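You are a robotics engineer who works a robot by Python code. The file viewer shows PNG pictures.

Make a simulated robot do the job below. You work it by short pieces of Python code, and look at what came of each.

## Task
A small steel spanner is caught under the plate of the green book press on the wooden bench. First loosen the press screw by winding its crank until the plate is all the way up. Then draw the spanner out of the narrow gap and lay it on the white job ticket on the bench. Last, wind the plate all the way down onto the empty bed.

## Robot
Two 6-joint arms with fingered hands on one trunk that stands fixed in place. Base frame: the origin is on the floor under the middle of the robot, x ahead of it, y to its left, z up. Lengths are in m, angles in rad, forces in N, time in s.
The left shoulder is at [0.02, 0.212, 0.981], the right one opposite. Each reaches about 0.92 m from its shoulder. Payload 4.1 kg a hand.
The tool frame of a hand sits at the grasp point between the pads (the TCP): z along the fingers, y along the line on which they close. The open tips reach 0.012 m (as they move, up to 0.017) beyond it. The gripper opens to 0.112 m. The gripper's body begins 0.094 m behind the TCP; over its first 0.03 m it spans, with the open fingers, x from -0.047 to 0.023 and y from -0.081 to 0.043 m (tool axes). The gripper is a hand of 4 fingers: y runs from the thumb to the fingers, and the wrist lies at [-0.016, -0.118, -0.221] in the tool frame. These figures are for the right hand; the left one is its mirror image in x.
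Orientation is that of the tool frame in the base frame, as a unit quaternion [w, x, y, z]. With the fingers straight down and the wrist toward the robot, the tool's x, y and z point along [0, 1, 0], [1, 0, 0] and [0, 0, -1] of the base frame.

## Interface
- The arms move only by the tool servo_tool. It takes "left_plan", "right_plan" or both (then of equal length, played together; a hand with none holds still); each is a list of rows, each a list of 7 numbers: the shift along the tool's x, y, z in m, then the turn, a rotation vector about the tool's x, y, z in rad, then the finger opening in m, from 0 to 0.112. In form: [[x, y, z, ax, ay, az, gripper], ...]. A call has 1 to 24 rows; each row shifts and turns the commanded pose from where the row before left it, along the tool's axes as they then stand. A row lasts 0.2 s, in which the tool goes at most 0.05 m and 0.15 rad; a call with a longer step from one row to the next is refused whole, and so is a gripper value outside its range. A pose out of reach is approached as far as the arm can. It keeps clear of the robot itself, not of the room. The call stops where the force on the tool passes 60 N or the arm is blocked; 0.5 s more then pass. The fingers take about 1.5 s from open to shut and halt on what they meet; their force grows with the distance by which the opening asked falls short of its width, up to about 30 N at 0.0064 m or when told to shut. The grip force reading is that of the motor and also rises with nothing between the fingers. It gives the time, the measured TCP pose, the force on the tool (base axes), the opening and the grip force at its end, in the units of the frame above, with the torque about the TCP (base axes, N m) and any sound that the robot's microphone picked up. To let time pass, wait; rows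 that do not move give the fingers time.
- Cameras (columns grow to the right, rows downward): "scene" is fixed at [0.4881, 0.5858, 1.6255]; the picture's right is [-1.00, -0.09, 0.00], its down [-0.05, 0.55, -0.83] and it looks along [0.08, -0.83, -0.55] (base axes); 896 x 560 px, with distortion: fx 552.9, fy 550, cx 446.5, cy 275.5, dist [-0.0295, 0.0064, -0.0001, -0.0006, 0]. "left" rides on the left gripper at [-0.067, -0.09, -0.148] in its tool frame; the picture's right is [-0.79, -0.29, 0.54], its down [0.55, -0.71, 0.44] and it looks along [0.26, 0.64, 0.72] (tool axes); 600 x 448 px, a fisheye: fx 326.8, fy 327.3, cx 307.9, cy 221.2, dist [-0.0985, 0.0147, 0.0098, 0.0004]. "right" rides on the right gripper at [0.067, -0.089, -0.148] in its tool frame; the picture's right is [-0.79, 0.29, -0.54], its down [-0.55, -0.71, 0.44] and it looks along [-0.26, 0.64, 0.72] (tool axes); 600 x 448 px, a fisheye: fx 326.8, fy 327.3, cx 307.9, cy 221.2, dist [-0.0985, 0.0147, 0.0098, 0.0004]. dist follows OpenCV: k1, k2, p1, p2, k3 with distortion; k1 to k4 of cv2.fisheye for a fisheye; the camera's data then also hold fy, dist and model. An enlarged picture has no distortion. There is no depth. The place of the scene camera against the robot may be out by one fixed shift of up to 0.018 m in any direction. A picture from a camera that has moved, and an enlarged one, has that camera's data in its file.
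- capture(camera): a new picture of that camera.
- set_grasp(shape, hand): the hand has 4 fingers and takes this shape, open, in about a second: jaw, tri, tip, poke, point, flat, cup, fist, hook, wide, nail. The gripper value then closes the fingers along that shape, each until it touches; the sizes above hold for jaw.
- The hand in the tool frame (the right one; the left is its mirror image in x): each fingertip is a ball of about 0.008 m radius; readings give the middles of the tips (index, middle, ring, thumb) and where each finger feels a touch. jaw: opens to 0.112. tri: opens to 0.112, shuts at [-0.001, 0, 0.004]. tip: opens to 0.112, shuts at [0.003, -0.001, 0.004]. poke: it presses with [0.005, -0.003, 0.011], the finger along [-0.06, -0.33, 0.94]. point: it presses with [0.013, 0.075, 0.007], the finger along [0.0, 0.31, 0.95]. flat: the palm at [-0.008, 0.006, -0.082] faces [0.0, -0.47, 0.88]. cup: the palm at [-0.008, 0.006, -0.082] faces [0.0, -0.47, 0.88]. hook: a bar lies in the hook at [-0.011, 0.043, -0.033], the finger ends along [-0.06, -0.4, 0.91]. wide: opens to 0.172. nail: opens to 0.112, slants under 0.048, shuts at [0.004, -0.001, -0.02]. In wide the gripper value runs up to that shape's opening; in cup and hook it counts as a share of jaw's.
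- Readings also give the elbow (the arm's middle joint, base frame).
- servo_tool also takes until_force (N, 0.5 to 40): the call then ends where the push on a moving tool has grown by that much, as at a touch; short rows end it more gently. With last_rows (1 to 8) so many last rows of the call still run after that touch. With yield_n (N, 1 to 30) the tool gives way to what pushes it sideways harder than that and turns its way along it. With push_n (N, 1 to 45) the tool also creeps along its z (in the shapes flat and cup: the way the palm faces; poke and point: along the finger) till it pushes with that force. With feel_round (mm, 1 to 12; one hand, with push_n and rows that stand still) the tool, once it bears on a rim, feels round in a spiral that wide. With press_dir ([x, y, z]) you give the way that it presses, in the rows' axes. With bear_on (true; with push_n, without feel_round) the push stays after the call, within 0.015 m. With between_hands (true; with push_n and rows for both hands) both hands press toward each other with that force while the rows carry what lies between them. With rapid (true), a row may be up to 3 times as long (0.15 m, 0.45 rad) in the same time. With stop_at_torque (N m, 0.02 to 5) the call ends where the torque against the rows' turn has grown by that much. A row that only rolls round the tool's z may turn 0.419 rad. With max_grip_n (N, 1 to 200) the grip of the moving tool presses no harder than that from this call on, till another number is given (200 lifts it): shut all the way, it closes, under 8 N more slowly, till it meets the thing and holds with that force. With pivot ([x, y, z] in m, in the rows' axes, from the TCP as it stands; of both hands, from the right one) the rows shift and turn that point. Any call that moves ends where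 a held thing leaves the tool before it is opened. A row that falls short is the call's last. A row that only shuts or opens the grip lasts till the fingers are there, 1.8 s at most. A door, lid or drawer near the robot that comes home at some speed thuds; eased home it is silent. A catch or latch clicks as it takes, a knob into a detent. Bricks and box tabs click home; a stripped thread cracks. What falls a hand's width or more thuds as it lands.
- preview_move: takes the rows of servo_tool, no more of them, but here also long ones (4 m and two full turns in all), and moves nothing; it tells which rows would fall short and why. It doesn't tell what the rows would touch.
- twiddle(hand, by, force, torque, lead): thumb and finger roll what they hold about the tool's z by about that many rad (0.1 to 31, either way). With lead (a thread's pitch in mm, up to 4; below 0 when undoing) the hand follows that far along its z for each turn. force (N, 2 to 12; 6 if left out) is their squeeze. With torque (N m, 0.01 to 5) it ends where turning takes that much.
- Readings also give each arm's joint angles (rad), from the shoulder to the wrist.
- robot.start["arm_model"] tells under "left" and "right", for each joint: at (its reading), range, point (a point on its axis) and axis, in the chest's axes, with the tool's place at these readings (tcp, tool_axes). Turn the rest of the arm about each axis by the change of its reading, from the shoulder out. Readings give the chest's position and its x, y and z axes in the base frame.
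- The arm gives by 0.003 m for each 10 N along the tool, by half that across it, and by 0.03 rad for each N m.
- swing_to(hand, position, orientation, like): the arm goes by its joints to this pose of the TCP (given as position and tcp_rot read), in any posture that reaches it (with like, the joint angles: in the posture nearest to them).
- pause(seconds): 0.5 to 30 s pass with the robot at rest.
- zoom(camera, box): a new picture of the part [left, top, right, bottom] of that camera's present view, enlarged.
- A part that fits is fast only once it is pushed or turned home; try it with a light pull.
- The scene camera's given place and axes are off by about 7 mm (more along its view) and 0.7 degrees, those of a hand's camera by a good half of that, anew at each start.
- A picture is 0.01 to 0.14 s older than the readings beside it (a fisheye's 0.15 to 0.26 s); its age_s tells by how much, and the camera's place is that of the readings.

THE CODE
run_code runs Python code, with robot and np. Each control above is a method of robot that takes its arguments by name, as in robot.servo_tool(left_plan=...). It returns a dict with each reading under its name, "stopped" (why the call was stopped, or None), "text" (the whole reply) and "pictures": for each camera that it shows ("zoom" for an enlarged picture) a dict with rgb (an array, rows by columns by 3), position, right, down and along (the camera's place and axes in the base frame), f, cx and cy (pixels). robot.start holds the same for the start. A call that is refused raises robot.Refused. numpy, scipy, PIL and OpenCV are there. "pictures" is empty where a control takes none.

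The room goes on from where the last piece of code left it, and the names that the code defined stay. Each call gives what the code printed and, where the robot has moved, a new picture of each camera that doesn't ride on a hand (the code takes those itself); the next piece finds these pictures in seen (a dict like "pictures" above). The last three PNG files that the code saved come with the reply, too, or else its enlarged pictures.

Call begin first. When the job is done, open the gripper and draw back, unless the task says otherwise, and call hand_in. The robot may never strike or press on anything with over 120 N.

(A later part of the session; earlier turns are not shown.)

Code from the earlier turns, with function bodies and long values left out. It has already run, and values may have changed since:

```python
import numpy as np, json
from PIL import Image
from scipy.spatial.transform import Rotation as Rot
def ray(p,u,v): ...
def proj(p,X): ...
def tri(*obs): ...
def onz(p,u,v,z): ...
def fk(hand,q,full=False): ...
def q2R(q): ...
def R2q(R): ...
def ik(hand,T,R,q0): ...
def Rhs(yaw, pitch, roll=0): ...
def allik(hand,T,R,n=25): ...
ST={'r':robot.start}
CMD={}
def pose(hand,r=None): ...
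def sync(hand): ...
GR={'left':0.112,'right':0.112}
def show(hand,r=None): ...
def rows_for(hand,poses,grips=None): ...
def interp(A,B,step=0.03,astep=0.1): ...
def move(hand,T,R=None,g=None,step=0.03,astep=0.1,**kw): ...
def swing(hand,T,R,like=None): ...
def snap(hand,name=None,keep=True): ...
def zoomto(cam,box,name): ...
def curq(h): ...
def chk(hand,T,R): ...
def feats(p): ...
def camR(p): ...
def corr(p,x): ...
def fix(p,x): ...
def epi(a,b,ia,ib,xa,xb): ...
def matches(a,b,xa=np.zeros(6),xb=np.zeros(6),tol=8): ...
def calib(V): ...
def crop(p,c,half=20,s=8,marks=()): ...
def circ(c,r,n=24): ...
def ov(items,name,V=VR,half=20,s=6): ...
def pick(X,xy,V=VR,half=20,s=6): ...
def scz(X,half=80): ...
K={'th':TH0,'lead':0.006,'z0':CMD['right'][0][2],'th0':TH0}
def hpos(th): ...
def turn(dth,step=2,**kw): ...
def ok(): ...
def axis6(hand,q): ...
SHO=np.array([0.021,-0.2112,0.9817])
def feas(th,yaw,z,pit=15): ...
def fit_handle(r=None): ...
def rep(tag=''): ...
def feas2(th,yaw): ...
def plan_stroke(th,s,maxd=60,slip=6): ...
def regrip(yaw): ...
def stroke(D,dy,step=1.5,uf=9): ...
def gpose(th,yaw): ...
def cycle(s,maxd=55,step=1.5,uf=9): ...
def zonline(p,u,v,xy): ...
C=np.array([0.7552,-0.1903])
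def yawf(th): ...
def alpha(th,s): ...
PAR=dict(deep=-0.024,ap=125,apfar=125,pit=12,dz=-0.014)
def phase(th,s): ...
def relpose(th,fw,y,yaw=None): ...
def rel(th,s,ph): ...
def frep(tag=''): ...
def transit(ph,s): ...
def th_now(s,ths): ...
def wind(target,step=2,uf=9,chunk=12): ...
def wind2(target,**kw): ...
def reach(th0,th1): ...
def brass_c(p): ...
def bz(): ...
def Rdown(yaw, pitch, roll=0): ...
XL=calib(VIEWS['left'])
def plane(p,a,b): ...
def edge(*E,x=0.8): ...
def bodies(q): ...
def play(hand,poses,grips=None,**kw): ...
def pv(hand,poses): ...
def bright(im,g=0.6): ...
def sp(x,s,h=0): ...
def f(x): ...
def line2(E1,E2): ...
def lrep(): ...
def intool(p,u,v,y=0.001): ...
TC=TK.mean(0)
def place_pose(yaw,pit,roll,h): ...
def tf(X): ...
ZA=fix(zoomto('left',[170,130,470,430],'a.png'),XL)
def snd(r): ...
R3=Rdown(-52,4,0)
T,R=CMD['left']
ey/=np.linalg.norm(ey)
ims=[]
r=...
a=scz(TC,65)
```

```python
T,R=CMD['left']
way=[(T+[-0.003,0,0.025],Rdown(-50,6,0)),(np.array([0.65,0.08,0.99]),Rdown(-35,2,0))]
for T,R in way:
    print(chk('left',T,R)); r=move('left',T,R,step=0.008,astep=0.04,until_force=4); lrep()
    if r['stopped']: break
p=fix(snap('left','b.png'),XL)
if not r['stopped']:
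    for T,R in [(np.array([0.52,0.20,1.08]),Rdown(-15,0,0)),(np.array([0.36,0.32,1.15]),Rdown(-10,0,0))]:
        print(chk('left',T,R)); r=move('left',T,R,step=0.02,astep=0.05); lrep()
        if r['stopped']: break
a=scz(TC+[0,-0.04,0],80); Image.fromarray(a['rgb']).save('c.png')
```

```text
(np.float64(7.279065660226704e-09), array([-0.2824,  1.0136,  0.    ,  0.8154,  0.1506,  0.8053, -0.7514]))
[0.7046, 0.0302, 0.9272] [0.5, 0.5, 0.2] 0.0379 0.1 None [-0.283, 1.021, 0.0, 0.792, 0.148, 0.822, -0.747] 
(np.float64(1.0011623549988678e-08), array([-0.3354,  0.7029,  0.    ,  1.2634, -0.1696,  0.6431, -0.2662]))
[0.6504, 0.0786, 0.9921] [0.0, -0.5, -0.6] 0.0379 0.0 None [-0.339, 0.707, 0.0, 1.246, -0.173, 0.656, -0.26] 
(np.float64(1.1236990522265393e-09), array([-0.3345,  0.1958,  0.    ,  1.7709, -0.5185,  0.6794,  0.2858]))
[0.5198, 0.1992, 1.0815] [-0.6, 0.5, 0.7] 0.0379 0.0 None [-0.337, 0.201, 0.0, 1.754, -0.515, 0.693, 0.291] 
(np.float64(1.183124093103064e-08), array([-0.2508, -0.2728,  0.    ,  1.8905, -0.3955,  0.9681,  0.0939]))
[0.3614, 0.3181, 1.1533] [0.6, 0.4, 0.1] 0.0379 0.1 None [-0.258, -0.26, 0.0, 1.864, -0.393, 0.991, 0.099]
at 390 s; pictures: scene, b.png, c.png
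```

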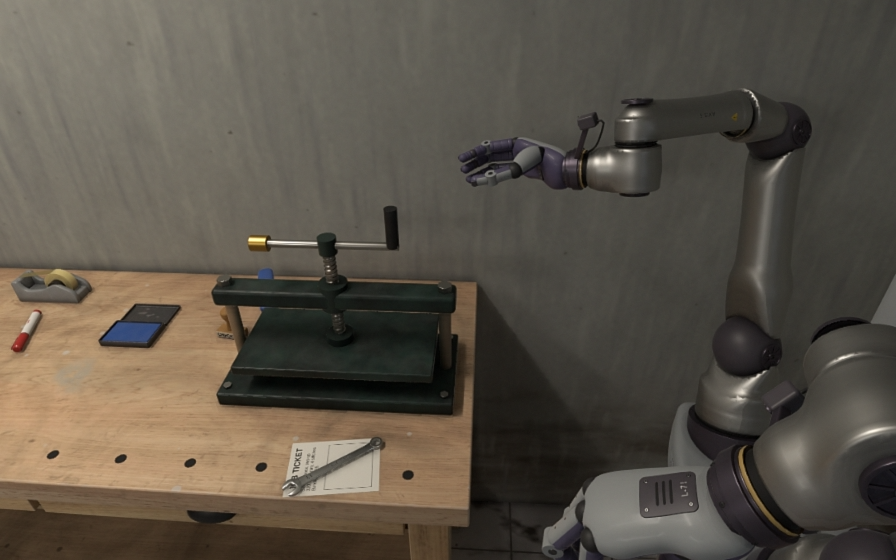

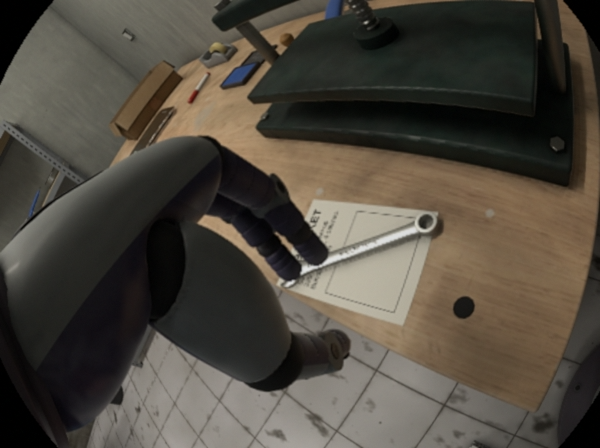

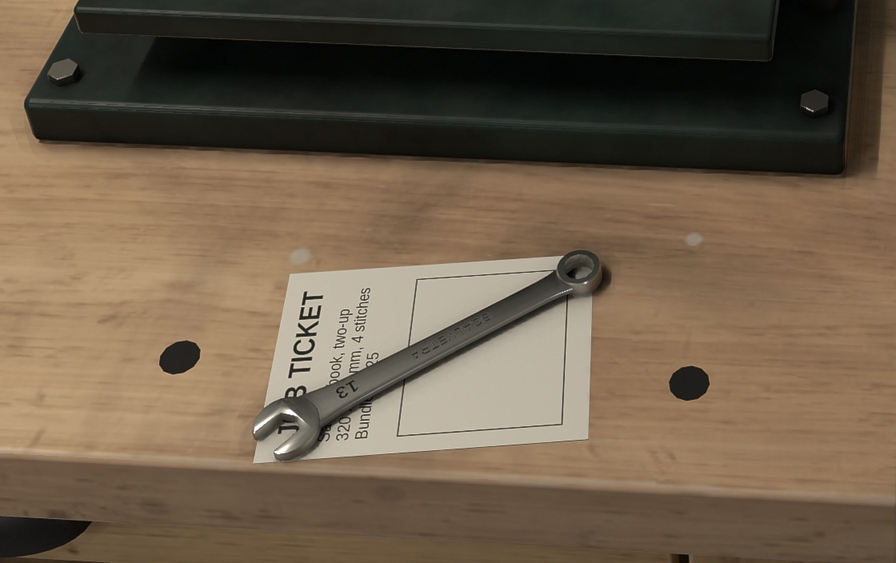

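```python
for ap in (125,130,135,140):
    PAR['apfar']=ap; print(ap,reach(1262,900))
PAR['apfar']=135
q=curq('right'); worst=[]
for th in range(1262,-560,-8):
    ph=phase(th,-1); T,R=relpose(th,*rel(th,-1,ph)[:2]); q,e=ik('right',T,R,q); worst.append((e,q[5],q[4],q[3]))
worst=np.array(worst); print(worst.max(0),worst.min(0))
ST['r']=robot.pause(seconds=0.5); sync('right'); GR['right']=0.06
r=move('right',*relpose(1262,0.06,0.0),step=0.015,g=0.06); show('right')
r=move('right',*relpose(1262,0.005,0.0),step=0.004,until_force=4); show('right')
if not r['stopped']:
    play('right',[CMD['right']],0.030); show('right'); K.update(th=1263,ph='L'); print(alpha(1263,-1))
b=snap('right','b.png',keep=False)
```

```text
125 (np.float64(0.6718778685516421), np.int64(1070))
130 (np.float64(0.67029996419347), np.int64(1066))
135 (np.float64(0.6659454890542982), np.int64(1058))
140 (np.float64(0.6631812108757471), np.int64(1054))
[ 0.1344 -0.3742  2.5724  1.7029] [ 0.     -1.4987  1.1831  0.0349]
right t 392.0 pos [0.5872, -0.2112, 1.2242] F [-0.9, 0.4, 0.8] M [-0.02, 0.01, -0.01] gap 0.06 gf 0.0 stop None
right t 395.4 pos [0.6409, -0.1955, 1.2211] F [0.3, -0.5, -0.6] M [-0.01, 0.02, 0.03] gap 0.06 gf 0.2 stop None
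right t 396.7 pos [0.6408, -0.1956, 1.2213] F [-0.4, 0.1, 0.4] M [-0.01, 0.02, 0.01] gap 0.0281 gf 0.1 stop None
-76.34603914513018
at 397 s; pictures: scene, b.png
```

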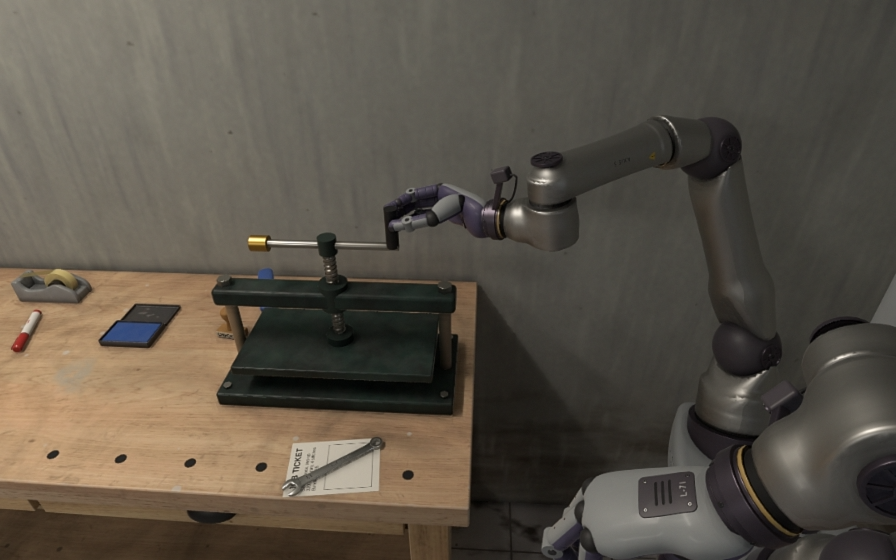

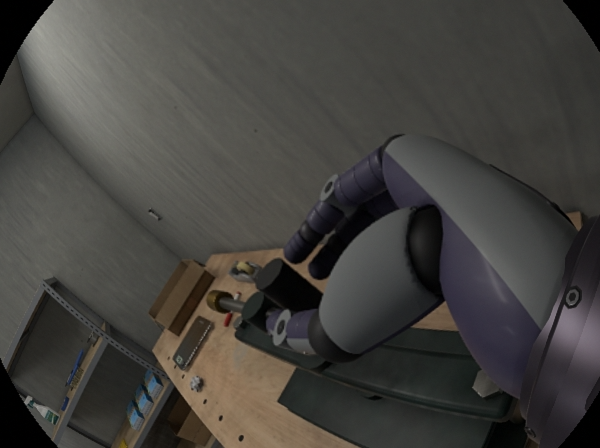

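```python
def rel(th,s,ph):
    al=alpha(th,s)
    if ph=='F': return 0.016,0.0,0.008
    if ph=='P': return PAR['deep'],0.0,0.008
    if s<0 and al>90: return 0.003-0.011*min(1,(al-90)/20),-0.0045,0.030
    b=np.radians(np.clip(abs(al),40,100))
    return 0.003+0.0185*np.cos(b),np.sign(al)*(-0.023+0.0185*np.sin(b)),0.030
PAR.update(apfar=143,deep=-0.024,pit=11)
def reach(th0,th1):
    s=int(np.sign(th1-th0)); out=[]
    for th in np.arange(th0,th1,s*1):
        T,R=relpose(th,*rel(th,s,phase(th,s))[:2]); out.append((np.linalg.norm(T+R@[-0.0165,-0.118,-0.2214]-SHO),th))
    return max(out)
print(reach(1262,900))
print(wind2(1075))
b=snap('right','b.png',keep=False)
a=scz(np.r_[C,1.17],70); Image.fromarray(a['rgb']).save('a.png')
```

```text
(np.float64(0.6588498575950293), np.int64(1083))
L th 1239.0 Ft 0.3 Fr -0.6 Fz 0.6 gap 0.0296 gf 0.0 err [-1.2 -0.5 -1.1] [(9, 15, 8), None, None, None]  
L th 1231.0 Ft 1.1 Fr -0.5 Fz 0.4 gap 0.0295 gf 0.0 err [-1.  -0.6 -0.7] [(9, 17, 9), None, None, None]  
to F th 1231.0 Ft 0.5 Fr 0.6 Fz -0.1 gap 0.009 gf 7.2 err [-2.  -1.5 -0. ] [(9, 5, 9), None, None, (1, -5, 8)]  
STOP F th 1221.4 Ft 0.1 Fr 0.0 Fz -0.5 gap 0.0077 gf 0.0 err [0. 0. 0.] [] stopped in row 7 (right hand): the held thing left the tool; the commanded pose is now the measured one 
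False
at 406 s; pictures: scene, b.png, a.png
```

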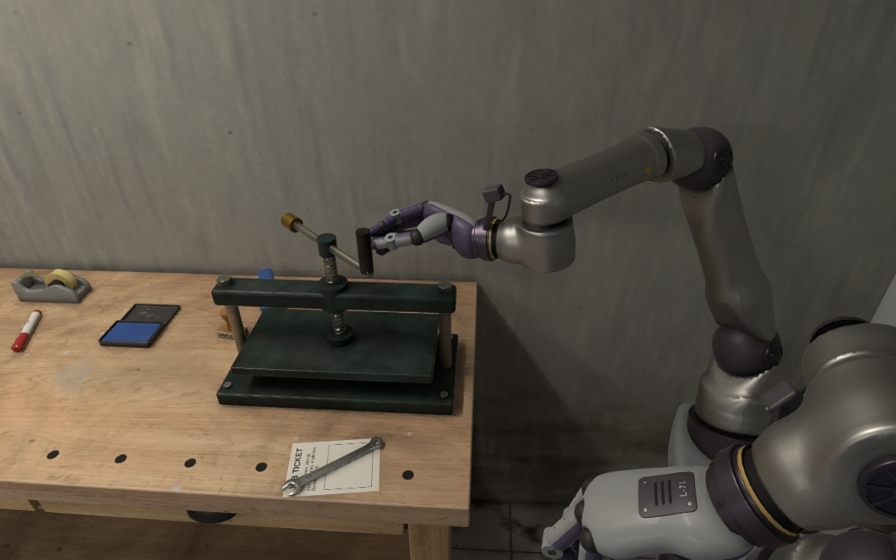

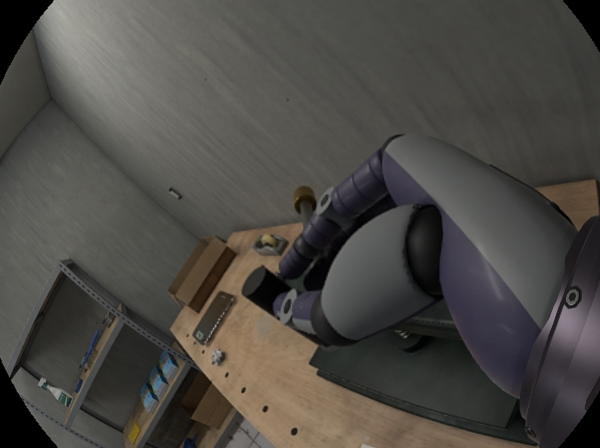

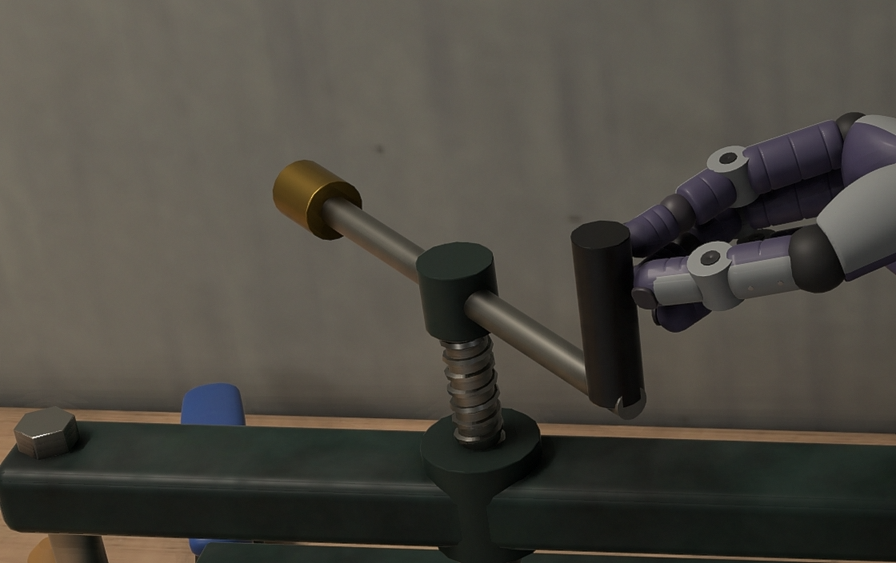

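```python
def wind2(target,**kw):
    for i in range(10):
        if wind(target,**kw): return True
        r=ST['r']
        if not (r['stopped'] and 'held thing left' in r['stopped']): return False
    return False
print(wind2(1056))
b=snap('right','b.png',keep=False)
a=scz(np.r_[C,1.17],70); Image.fromarray(a['rgb']).save('a.png')
```

```text
F th 1197.4 Ft 0.2 Fr 0.5 Fz 0.1 gap 0.0082 gf 0.0 err [-0.8  0.8  0.3] [None, None, None, (1, -7, 10)]  
F th 1173.4 Ft 1.1 Fr -1.0 Fz 0.0 gap 0.0073 gf 0.1 err [ 0.9  0.2 -0.7] [(8, 6, 8), None, None, None]  
F th 1157.4 Ft 0.8 Fr -2.7 Fz 0.0 gap 0.0081 gf 0.0 err [ 0.5 -1.3 -1.7] [(7, 8, 9), None, None, None]  
to L th 1157.4 Ft -0.4 Fr 0.6 Fz -0.5 gap 0.0295 gf 0.0 err [ 2.4 -1.  -1.2] []  
L th 1133.4 Ft 0.6 Fr -0.1 Fz 0.0 gap 0.0304 gf 0.0 err [ 0.2  0.6 -1.6] [None, None, None, (1, -17, 8)]  
L th 1109.4 Ft 0.5 Fr -0.7 Fz -0.5 gap 0.0321 gf 0.0 err [ 0.6 -1.3 -1.5] [None, None, None, (0, -16, 3)]  
L th 1085.4 Ft 1.0 Fr 0.6 Fz 0.3 gap 0.0307 gf 0.1 err [-2.7  7.7 -2.6] [None, None, None, (-2, -17, -1)]  
L th 1061.4 Ft 0.4 Fr -0.6 Fz 0.2 gap 0.0297 gf 0.1 err [-1.9  8.3 -1.7] [None, None, None, (0, -17, 1)]  
L th 1056.0 Ft 0.2 Fr -0.3 Fz -0.7 gap 0.0307 gf 0.1 err [-3.4  7.7 -1.1] [None, None, None, (0, -16, 3)]  
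True
at 429 s; pictures: scene, b.png, a.png
```

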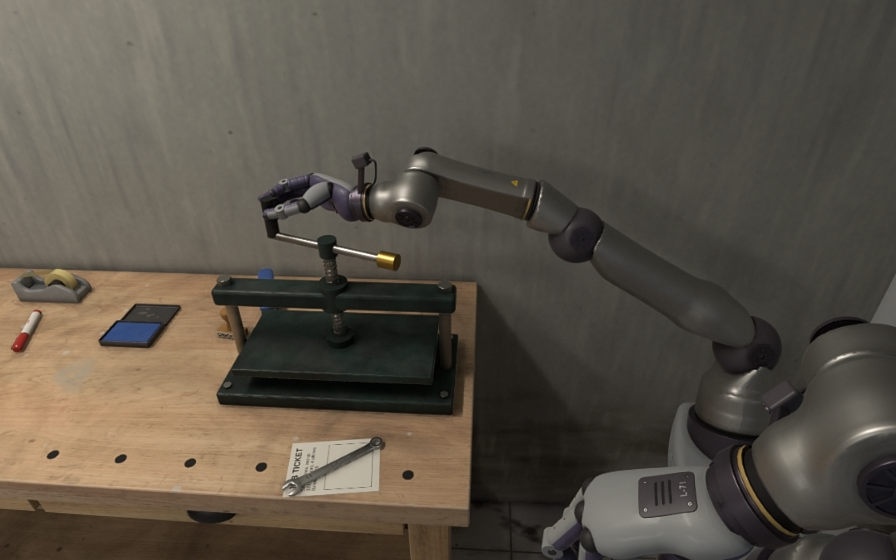

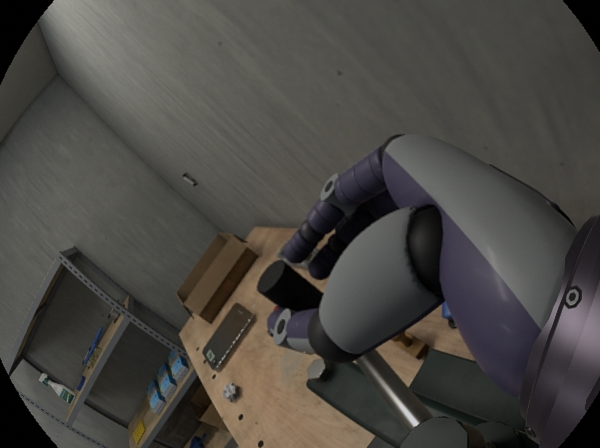

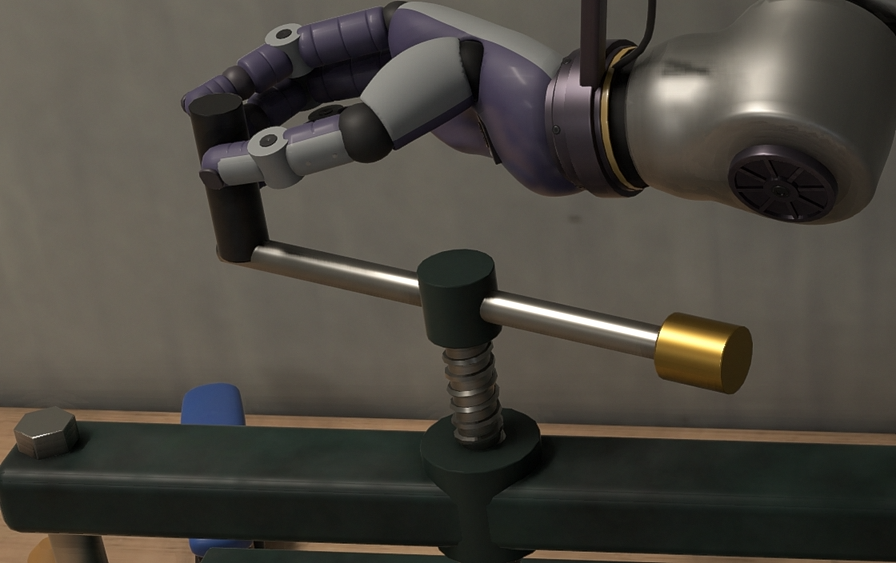

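```python
def extra(r):
    t=r['text']; t=t[t.find('chest axes'):].split('\n')[1:]; return [l for l in t if l.strip()]
def play(hand,poses,grips=None,**kw):
    rows=rows_for(hand,poses,grips)
    r=robot.servo_tool(**{hand+'_plan':rows},**kw); ST['r']=r; GR[hand]=rows[-1][6]
    T,R=pose(hand); ep=np.linalg.norm(T-poses[-1][0]); ea=np.degrees(Rot.from_matrix(R@poses[-1][1].T).magnitude())
    if not r['stopped'] and extra(r): print('   note:',extra(r))
    if not r['stopped'] and (ep>0.012 or ea>3.5): r['stopped']='OFF AIM %.4f %.1f '%(ep,ea)
    if r['stopped'] or (ep>0.004 and np.linalg.norm(r[hand+'_ft_force'])<3): sync(hand)
    else: CMD[hand]=poses[-1]
    return r
def rel(th,s,ph):
    al=alpha(th,s)
    if ph=='F': return 0.016,0.0,0.008
    if ph=='P': return PAR['deep'],0.0,0.008
    if s<0 and al>90: return 0.003-0.008*min(1,(al-90)/40),-0.0045,0.030
    b=np.radians(np.clip(abs(al),40,100))
    return 0.003+0.0185*np.cos(b),np.sign(al)*(-0.023+0.0185*np.sin(b)),0.030
sync('right'); K['th']=1059; PAR['apfar']=146
print(reach(1059,900),reach(900,540))
print(wind2(900))
b=snap('right','b.png',keep=False)
a=scz(np.r_[C,1.1],100); Image.fromarray(a['rgb']).save('a.png')
```

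```text
(np.float64(0.6547289670124052), np.int64(1048)) (np.float64(0.6515614776423255), np.int64(688))
L th 1049.0 Ft 1.1 Fr -1.1 Fz 0.0 gap 0.0304 gf 0.1 err [ 1.5  0.3 -0.3] [None, None, None, (0, -16, 1)]  
to P th 1049.0 Ft 0.5 Fr -0.2 Fz 0.1 gap 0.0075 gf 0.0 err [-0.7 -1.6 -0.1] []  
P th 1025.0 Ft 0.5 Fr -1.1 Fz 0.2 gap 0.0074 gf 0.0 err [ 0.9 -0.9  1.5] [None, None, None, (1, -13, -19)]  
P th 1001.0 Ft 0.6 Fr 0.4 Fz -0.1 gap 0.0075 gf 0.1 err [0.6 0.2 0.1] [None, None, (-30, 9, -6), (0, -10, -10)]  
P th 977.0 Ft 1.0 Fr 1.0 Fz -0.1 gap 0.0097 gf 0.1 err [ 1.8 -0.4 -0.4] [None, None, (-31, 9, -9), None]  
P th 953.0 Ft 0.1 Fr 0.0 Fz -0.1 gap 0.0097 gf 0.1 err [ 0.7 -1.2 -1. ] [None, None, (-32, 11, -10), None]  
to L th 953.0 Ft 2.0 Fr 1.4 Fz 0.5 gap 0.0315 gf 0.1 err [ 0.7 -1.3 -0.4] [(7, 17, 1), (-11, 17, 6), None, None]  
L th 929.0 Ft 0.9 Fr 0.8 Fz 0.8 gap 0.0314 gf 0.0 err [ 1.  -0.3 -2.2] [None, (-11, 16, 6), None, None]  
L th 905.0 Ft 0.8 Fr -0.0 Fz 0.7 gap 0.0313 gf 0.0 err [ 0.  -0.1  0. ] [(8, 16, 4), (-11, 16, 7), None, None]  
L th 900.0 Ft -0.1 Fr -0.5 Fz 0.5 gap 0.0313 gf 0.1 err [ 0.9  0.9 -1. ] [(8, 16, 5), None, None, None]  
True
at 455 s; pictures: scene, b.png, a.png
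```

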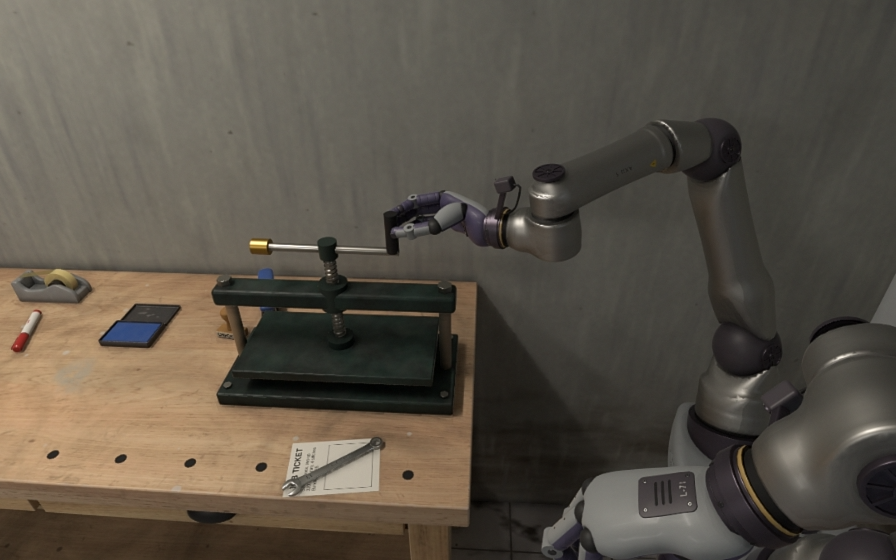

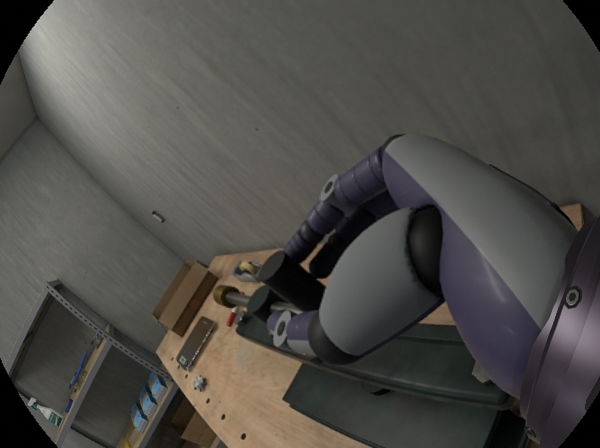

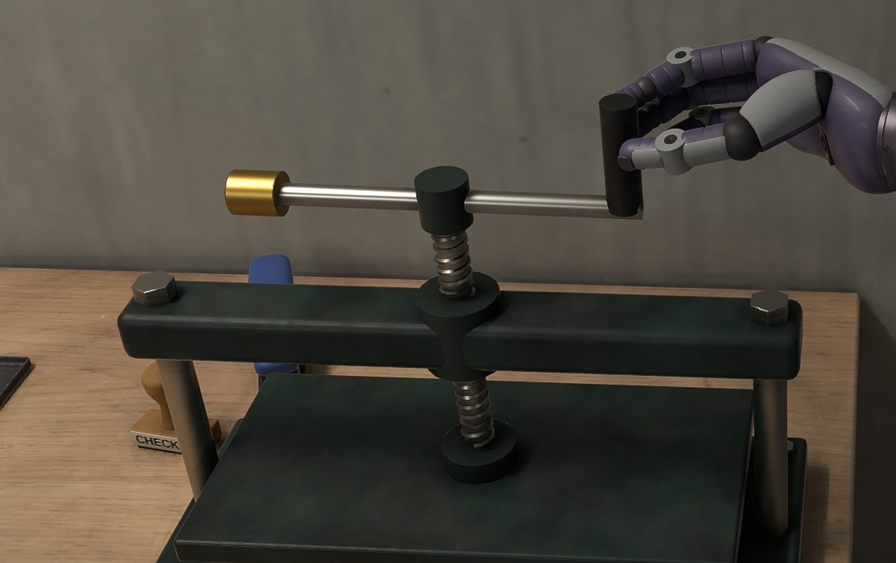

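```python
PAR['dz']=-0.013
print(wind2(540))
b=snap('right','b.png',keep=False)
if not ST['r']['stopped'] and abs(K['th']-540)<1 and 'right_touch' in ST['r']:
    PAR['pit']=12
    print(wind2(180))
    b=snap('right','b.png',keep=False)
a=scz(np.r_[C,1.03],115); Image.fromarray(a['rgb']).save('a.png')
```

```text
L th 876.0 Ft 1.9 Fr -0.4 Fz -1.0 gap 0.0322 gf 0.1 err [-0.1  1.3 -2.2] [(9, 16, 6), None, None, None]  
L th 870.0 Ft 0.8 Fr 0.2 Fz 0.5 gap 0.0319 gf 0.0 err [ 1.8 -1.1 -0.5] [(9, 18, 8), None, None, None]  
to F th 870.0 Ft 0.6 Fr 0.9 Fz 0.1 gap 0.0115 gf 4.7 err [ 1.   0.9 -0.6] [(8, 5, 8), None, None, (1, -7, 8)]  
STOP F th 850.8 Ft -0.1 Fr -0.1 Fz -0.9 gap 0.0084 gf 0.1 err [0. 0. 0.] [] stopped in row 11 (right hand): the held thing left the tool; the commanded pose is now the measured one 
F th 826.8 Ft 1.4 Fr -1.4 Fz -0.1 gap 0.0092 gf 0.1 err [-1.6 -0.7  0.1] [(8, 7, 10), None, None, None]  
F th 802.8 Ft 0.7 Fr -0.5 Fz 0.7 gap 0.0088 gf 0.1 err [-1.3 -1.6 -1.1] [(8, 7, 9), None, None, (1, -7, 8)]  
F th 796.8 Ft 1.2 Fr -1.0 Fz 0.2 gap 0.008 gf 0.0 err [-2.  -1.4 -0.7] [(7, 9, 11), None, None, (1, -8, 10)]  
to L th 796.8 Ft 0.3 Fr -0.4 Fz 0.1 gap 0.0298 gf 0.0 err [-0.1  0.8 -1.5] []  
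L th 772.8 Ft 1.0 Fr 0.4 Fz 0.5 gap 0.029 gf 0.0 err [-2.4 -2.1 -0. ] [None, None, None, (1, -18, 8)]  
L th 748.8 Ft 1.1 Fr 0.0 Fz 0.8 gap 0.0301 gf 0.2 err [-1.9 -1.1 -0.8] [None, None, None, (0, -16, 5)]  
L th 724.8 Ft 0.4 Fr -0.3 Fz -0.7 gap 0.0299 gf 0.1 err [-0.7 -1.8  0.7] [None, None, None, (-1, -15, 3)]  
L th 700.8 Ft 0.3 Fr -0.0 Fz 0.1 gap 0.029 gf 0.1 err [-1.5 -0.7 -0.4] [None, None, None, (-1, -16, 0)]  
L th 690.8 Ft -0.0 Fr 0.1 Fz -0.3 gap 0.0311 gf 0.1 err [-1.3 -0.   0.5] [None, None, None, (0, -17, 2)]  
to P th 690.8 Ft 0.3 Fr -0.1 Fz -0.2 gap 0.0068 gf 0.1 err [-1.4 -1.3  0.9] []  
P th 666.8 Ft 0.5 Fr -0.3 Fz 0.2 gap 0.008 gf 0.1 err [-2.2 -0.7  0.6] [None, None, None, (0, -12, -15)]  
P th 642.8 Ft 0.6 Fr -0.2 Fz -0.3 gap 0.0067 gf 0.1 err [-1.5 -2.1  0.7] [None, None, (-30, 8, -6), (0, -10, -12)]  
P th 618.8 Ft 1.1 Fr 0.9 Fz -0.8 gap 0.0063 gf 0.1 err [ 0.1  0.1 -0.3] [None, None, (-31, 9, -9), None]  
P th 594.8 Ft 0.6 Fr 0.2 Fz 0.9 gap 0.0063 gf 0.1 err [-1.2  0.  -1.3] [None, None, (-30, 10, -8), None]  
P th 592.8 Ft -0.3 Fr 0.6 Fz 0.1 gap 0.0063 gf 0.1 err [-1.7 -1.3 -0.5] [None, None, (-31, 10, -9), None]  
to L th 592.8 Ft 1.2 Fr 1.9 Fz -0.6 gap 0.0288 gf 0.1 err [-0.8 -0.5  1.1] [(8, 16, 3), (-12, 16, 6), None, None]  
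L th 568.8 Ft 0.7 Fr 0.2 Fz -1.0 gap 0.0291 gf 0.0 err [-3.4  0.1  2.1] [(8, 15, 3), (-11, 15, 4), None, None]  
L th 544.8 Ft 0.9 Fr -0.0 Fz -0.2 gap 0.0293 gf 0.1 err [-1.6  0.3  0.4] [(8, 17, 5), None, None, None]  
L th 540.0 Ft 0.3 Fr -0.5 Fz 0.5 gap 0.0282 gf 0.1 err [-1.1 -0.4  0.1] [(8, 17, 6), None, None, None]  
True
L th 516.0 Ft 0.5 Fr -1.0 Fz 0.5 gap 0.0282 gf 0.1 err [-0.8  0.7  0.5] [(9, 17, 8), None, None, None]  
L th 510.0 Ft 0.9 Fr 0.0 Fz -0.1 gap 0.0292 gf 0.2 err [-1.9 -0.2 -1.1] [(9, 19, 9), None, None, None]  
to F th 510.0 Ft 0.3 Fr 0.7 Fz 0.1 gap 0.0095 gf 4.8 err [-2.3 -0.8  0.1] [(8, 8, 9), None, None, (1, -4, 8)]  
F th 486.0 Ft 1.9 Fr 1.0 Fz 0.3 gap 0.009 gf 4.9 err [-1.  -0.1 -0.3] [(8, 6, 9), None, None, (2, -4, 8)]  
F th 462.0 Ft -0.2 Fr -0.8 Fz 0.6 gap 0.0059 gf 0.5 err [-1.1 -0.9  0.9] [(8, 7, 9), None, None, None]  
STOP F th 462.9 Ft 0.4 Fr 0.1 Fz -0.2 gap 0.0085 gf 0.0 err [0. 0. 0.] [] stopped in row 2 (right hand): the held thing left the tool; the commanded pose is now the measured one 
F th 438.9 Ft 0.2 Fr -1.6 Fz 0.3 gap 0.0094 gf 0.0 err [-0.  -0.6  0.9] [(8, 8, 9), None, None, None]  
F th 436.9 Ft 1.5 Fr -1.3 Fz 0.7 gap 0.0068 gf 0.2 err [-1.6 -0.3 -0.1] [(8, 7, 9), None, None, None]  
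to L th 436.9 Ft 0.3 Fr -0.3 Fz -0.3 gap 0.0294 gf 0.0 err [-0.3 -0.7  0.5] []  
L th 412.9 Ft 0.8 Fr -0.9 Fz -0.1 gap 0.0315 gf 0.1 err [ 0.9 -1.6  0.2] [None, None, None, (2, -16, 7)]  
L th 388.9 Ft 1.1 Fr 0.4 Fz 0.4 gap 0.0303 gf 0.1 err [-1.8 -0.2 -1.2] [None, None, None, (0, -16, 4)]  
L th 364.9 Ft 0.7 Fr -1.0 Fz 0.7 gap 0.031 gf 0.1 err [ 0.4  0.5 -1. ] [None, None, None, (0, -16, 2)]  
L th 340.9 Ft 0.8 Fr -0.4 Fz -0.2 gap 0.0314 gf 0.1 err [ 0.1 -0.2 -0.5] [None, None, None, (-2, -18, -2)]  
L th 330.9 Ft 0.9 Fr -0.6 Fz 0.3 gap 0.0293 gf 0.1 err [ 1.6 -0.4  0.6] [None, None, None, (-1, -15, 1)]  
to P th 330.9 Ft 0.3 Fr -0.5 Fz -0.3 gap 0.0056 gf 0.0 err [ 0.7 -0.4 -0.1] []  
P th 306.9 Ft 0.3 Fr -0.0 Fz 0.3 gap 0.0083 gf 0.0 err [ 0.9 -1.3 -0.1] [None, None, None, (0, -13, -16)]  
P th 282.9 Ft 0.5 Fr 0.8 Fz 0.3 gap 0.0084 gf 0.1 err [0.3 0.1 0. ] [None, None, (-31, 9, -6), (-1, -10, -12)]  
P th 258.9 Ft 1.2 Fr 0.3 Fz 0.3 gap 0.0052 gf 0.0 err [ 0.2 -0.9 -0.1] [None, None, (-31, 10, -9), None]  
P th 234.9 Ft 0.9 Fr -0.5 Fz 0.5 gap 0.0052 gf 0.1 err [ 0.3  0.9 -0.9] [None, None, (-30, 10, -8), None]  
P th 232.9 Ft 0.3 Fr -0.4 Fz 0.5 gap 0.0052 gf 0.1 err [-0.6  0.3  0.2] [None, None, (-30, 10, -8), None]  
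to L th 232.9 Ft 0.2 Fr 1.0 Fz 0.7 gap 0.0262 gf 0.0 err [-0.2 -1.2  0.5] [(8, 16, 3), (-11, 16, 4), None, None]  
L th 208.9 Ft 1.0 Fr -0.0 Fz 0.5 gap 0.0319 gf 0.0 err [-0.3 -0.4  0.8] [None, (-11, 16, 5), None, None]  
L th 184.9 Ft 1.9 Fr -0.3 Fz -0.1 gap 0.0309 gf 0.1 err [-0.  -1.1  1.6] [(9, 16, 3), (-10, 16, 7), None, None]  
L th 180.0 Ft -0.2 Fr 0.6 Fz -0.3 gap 0.032 gf 0.1 err [-0.3 -0.3  0.5] [(8, 16, 5), None, None, None]  
True
at 573 s; pictures: scene, b.png, a.png
```

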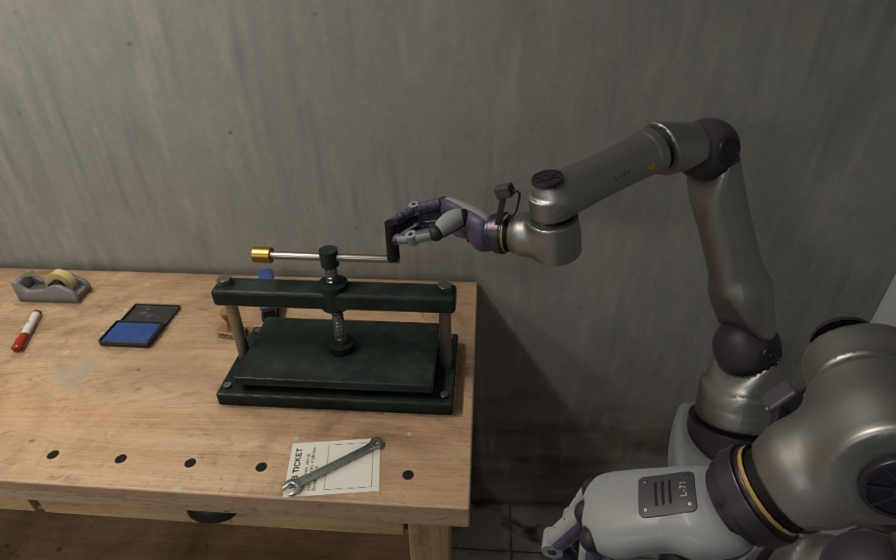

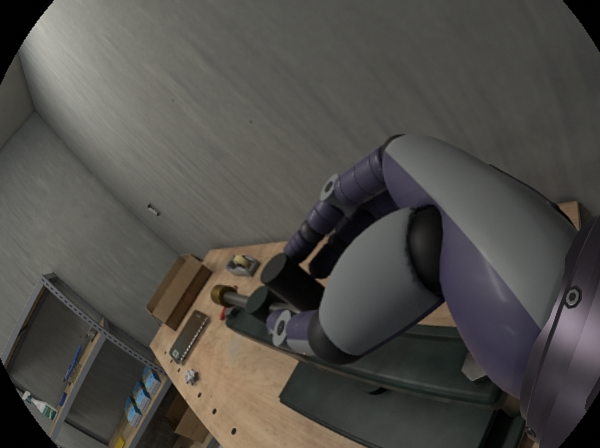

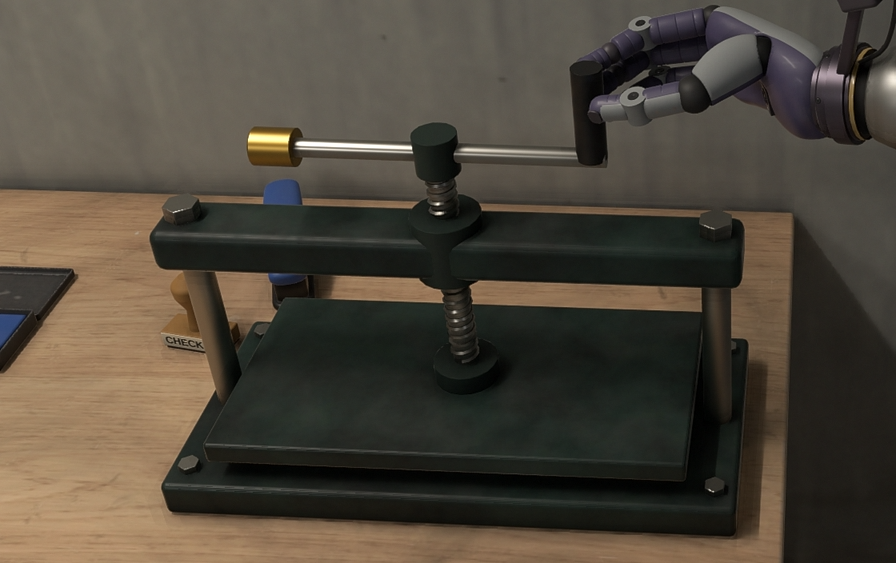

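```python
okk=wind2(-180,uf=7); print(okk)
if okk:
    print(wind2(-500,uf=7))
b=snap('right','b.png',keep=False)
a=scz(np.r_[C,1.03],115); Image.fromarray(a['rgb']).save('a.png')
```

```text
L th 156.0 Ft 0.6 Fr -0.4 Fz 0.1 gap 0.0315 gf 0.2 err [0.  0.1 0.5] [(9, 17, 8), None, None, None]  
L th 150.0 Ft 0.7 Fr -0.5 Fz 0.5 gap 0.0313 gf 0.2 err [ 0.1  1.  -0.8] [(10, 17, 8), None, None, None]  
to F th 150.0 Ft 0.4 Fr -0.0 Fz 0.1 gap 0.01 gf 5.5 err [-0.5 -0.4  0.9] [(8, 5, 8), None, None, (1, -7, 8)]  
STOP F th 133.3 Ft 0.2 Fr 0.8 Fz -0.2 gap 0.0077 gf 0.0 err [0. 0. 0.] [] stopped in row 10 (right hand): the held thing left the tool; the commanded pose is now the measured one 
F th 109.3 Ft 0.3 Fr -0.1 Fz 0.4 gap 0.0084 gf 0.0 err [-1.1 -0.9  0.7] [(8, 7, 10), None, None, None]  
F th 85.3 Ft 0.3 Fr -0.5 Fz 0.4 gap 0.008 gf 0.1 err [-1.2 -0.4 -0.8] [(8, 7, 9), None, None, None]  
F th 77.3 Ft 0.2 Fr -1.0 Fz 0.3 gap 0.0093 gf 0.1 err [-1.   0.4 -0.4] [(8, 8, 9), None, None, (1, -7, 9)]  
to L th 77.3 Ft 0.5 Fr 0.4 Fz -0.2 gap 0.0285 gf 0.0 err [-0.7 -1.4 -0.2] []  
L th 53.3 Ft 0.8 Fr -1.1 Fz 0.0 gap 0.0301 gf 0.0 err [-1.3  0.2  0. ] [None, None, None, (2, -17, 8)]  
L th 29.3 Ft 0.3 Fr -0.3 Fz 0.5 gap 0.029 gf 0.1 err [-2.2 -1.3 -0.9] [None, None, None, (0, -16, 5)]  
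L th 5.3 Ft 0.1 Fr -1.6 Fz -0.8 gap 0.0292 gf 0.0 err [-0.5 -1.8 -0.4] [None, None, None, (0, -16, 2)]  
L th -18.7 Ft 0.9 Fr -0.3 Fz -0.3 gap 0.0286 gf 0.0 err [-1.4 -1.9  0. ] [None, None, None, (-2, -17, 2)]  
L th -30.7 Ft 0.7 Fr -0.5 Fz 0.6 gap 0.0301 gf 0.1 err [-1.2  1.  -0.3] [None, None, None, (0, -17, 2)]  
to P th -30.7 Ft 0.4 Fr 0.1 Fz 0.1 gap 0.0059 gf 0.1 err [-1.5 -0.6 -1. ] []  
P th -54.7 Ft 0.9 Fr -1.6 Fz -0.4 gap 0.0065 gf 0.0 err [-1.6 -0.   0.8] [None, None, None, (1, -12, -14)]  
P th -78.7 Ft 1.8 Fr 1.2 Fz -0.5 gap 0.0072 gf 0.0 err [ 0.4 -0.4  1.1] [None, None, (-30, 9, -5), (-1, -10, -10)]  
P th -102.7 Ft 0.8 Fr 1.3 Fz -0.2 gap 0.0077 gf 0.2 err [-0.8 -0.9  1. ] [None, None, (-31, 10, -8), None]  
P th -126.7 Ft 0.8 Fr -0.1 Fz -0.5 gap 0.0077 gf 0.0 err [-0.7 -0.7  1.8] [None, None, (-31, 10, -8), None]  
to L th -126.7 Ft 0.4 Fr 0.1 Fz -0.8 gap 0.03 gf 0.1 err [-1.9 -2.   0.8] [(8, 16, 4), None, None, None]  
L th -150.7 Ft -0.2 Fr 1.5 Fz 0.6 gap 0.0304 gf 0.1 err [-2.7 -0.7 -0.1] [None, (-11, 16, 3), None, None]  
L th -174.7 Ft 1.9 Fr 0.3 Fz 0.0 gap 0.0308 gf 0.0 err [-2.1 -0.7  1. ] [(8, 16, 4), None, None, None]  
L th -180.0 Ft 1.2 Fr 0.0 Fz -0.3 gap 0.03 gf 0.0 err [-1.7 -1.6  0.6] [(8, 16, 5), None, None, None]  
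True
L th -204.0 Ft 0.5 Fr 0.4 Fz 1.4 gap 0.0309 gf 0.1 err [-1.7 -0.7  1. ] [(9, 17, 8), None, None, None]  
L th -210.0 Ft 0.6 Fr -0.1 Fz 0.4 gap 0.0294 gf 0.0 err [-1.2 -1.5  0.2] [(8, 16, 8), None, None, None]  
to F th -210.0 Ft 0.2 Fr 1.3 Fz 0.4 gap 0.0071 gf 0.0 err [0. 0. 0.] [] stopped in row 1 (right hand): the held thing left the tool; the commanded pose is now the measured one 
F th -234.0 Ft 0.5 Fr -0.2 Fz -0.6 gap 0.0061 gf 0.0 err [-1.2  0.1 -1.2] [(9, 7, 10), None, None, None]  
F th -258.0 Ft 0.5 Fr -0.8 Fz -0.8 gap 0.0071 gf 0.1 err [-2.4  0.1 -0.8] [(8, 8, 10), None, None, None]  
F th -282.0 Ft -0.4 Fr -0.9 Fz 0.4 gap 0.0088 gf 0.1 err [-1.1 -0.1 -1.7] [(8, 7, 8), None, None, None]  
to L th -282.0 Ft 0.2 Fr 0.1 Fz -0.2 gap 0.0312 gf 0.1 err [-1.7  1.3 -1.2] []  
L th -306.0 Ft 1.3 Fr -0.1 Fz -0.1 gap 0.0293 gf 0.0 err [-1.4  1.3 -1.6] [None, None, None, (1, -17, 7)]  
L th -330.0 Ft 0.6 Fr -0.1 Fz -0.1 gap 0.03 gf 0.0 err [-1.2  1.6 -2.1] [None, None, None, (1, -16, 6)]  
L th -354.0 Ft 1.2 Fr 0.5 Fz 0.4 gap 0.0307 gf 0.0 err [-0.8  0.6 -1.3] [None, None, None, (0, -16, 2)]  
L th -378.0 Ft 1.7 Fr 0.5 Fz 0.0 gap 0.0311 gf 0.0 err [-2.8  0.7  0.2] [None, None, None, (1, -16, 1)]  
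L th -390.0 Ft 1.7 Fr -0.7 Fz -0.7 gap 0.0294 gf 0.0 err [-1.5  1.1  0.1] [None, None, None, (-1, -17, 3)]  
to P th -390.0 Ft 0.1 Fr -0.3 Fz -0.1 gap 0.0087 gf 0.1 err [0.2 2.1 0.5] []  
P th -414.0 Ft 1.6 Fr -0.0 Fz -0.6 gap 0.0082 gf 0.0 err [-0.2  0.5 -0.4] [None, None, (-30, 7, -4), (-1, -12, -14)]  
P th -438.0 Ft 0.6 Fr 2.5 Fz 0.3 gap 0.0091 gf 0.2 err [-0.2  1.  -1. ] [None, None, (-30, 10, -4), None]  
P th -462.0 Ft 0.6 Fr -0.1 Fz -0.6 gap 0.0091 gf 0.1 err [ 0.   0.7 -1. ] [None, None, (-31, 11, -8), None]  
P th -486.0 Ft 0.5 Fr -0.3 Fz 0.5 gap 0.0091 gf 0.1 err [-2.5  0.5 -0.7] [None, None, (-31, 10, -8), None]  
P th -488.0 Ft 0.6 Fr -0.1 Fz -0.1 gap 0.0091 gf 0.1 err [-0.5 -0.1 -2.1] [None, None, (-31, 10, -9), None]  
to L th -488.0 Ft 0.6 Fr 0.4 Fz -0.4 gap 0.0313 gf 0.0 err [-1.2  0.2  0.6] [(9, 17, 2), (-11, 16, 6), None, None]  
L th -500.0 Ft 1.5 Fr 0.6 Fz -0.6 gap 0.0303 gf 0.0 err [-0.9 -0.  -0.7] [(8, 15, 2), (-11, 16, 3), None, None]  
True
at 679 s; pictures: scene, b.png, a.png
```

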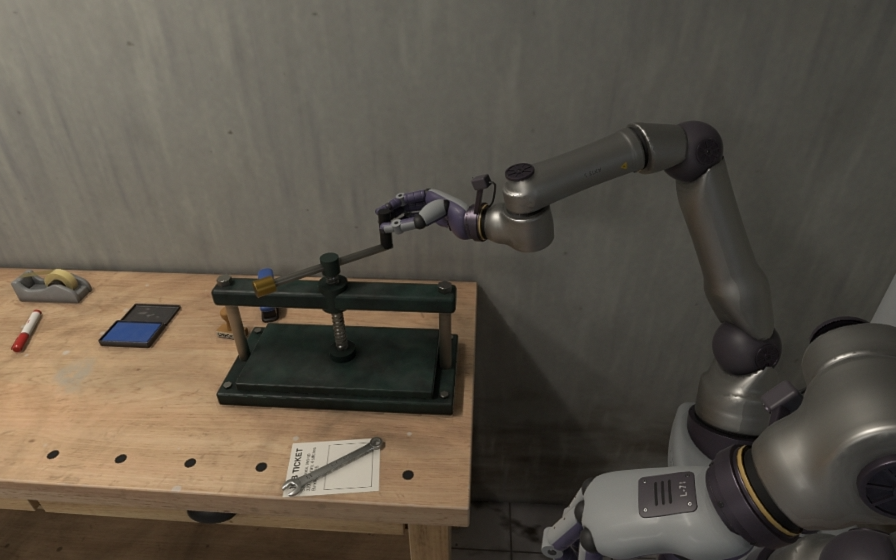

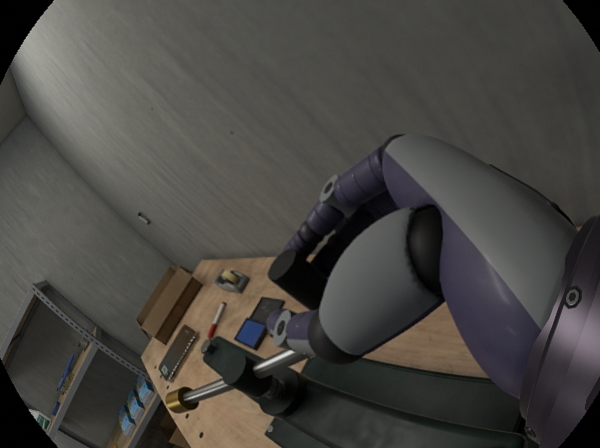

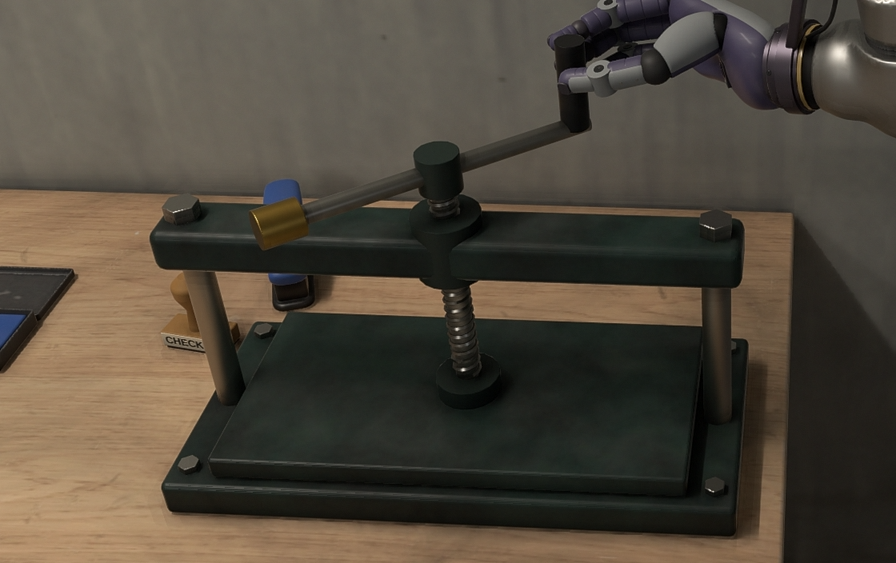

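```python
print(wind2(-640,step=1,uf=7,chunk=20))
ST['r']=robot.pause(seconds=0.5); frep()
b=snap('right','b.png',keep=False)
a=scz(np.r_[C,1.03],115); Image.fromarray(a['rgb']).save('a.png'); print(brass_c(bz()))
```

```text
L th -520.0 Ft 0.6 Fr -0.3 Fz 0.1 gap 0.0299 gf 0.1 err [ 0.2  0.7 -0. ] [None, (-11, 16, 6), None, None]  
L th -540.0 Ft 3.6 Fr -0.4 Fz 0.5 gap 0.0312 gf 0.1 err [-0.1 -1.4  0.3] [(8, 17, 5), (-10, 17, 8), None, None]  
STOP L th -540.3 Ft 8.8 Fr -3.7 Fz -0.8 gap 0.0303 gf 0.1 err [0. 0. 0.] [(8, 18, 5), (-10, 19, 8), None, None] stopped in row 5 (right hand): the force on the tool changed by as much as was asked; the commanded pose now lies on the row's line, as far along as the tool got 
False
L th -540.3 Ft 8.7 Fr -3.2 Fz -0.9 gap 0.0314 gf 0.0 err [ 0.3 -0.1  0.2] [(9, 18, 5), (-10, 17, 7), None, None]  
(np.float64(266.64383561643837), np.float64(187.3458904109589), np.int64(876))
at 690 s; pictures: scene, b.png, a.png
```

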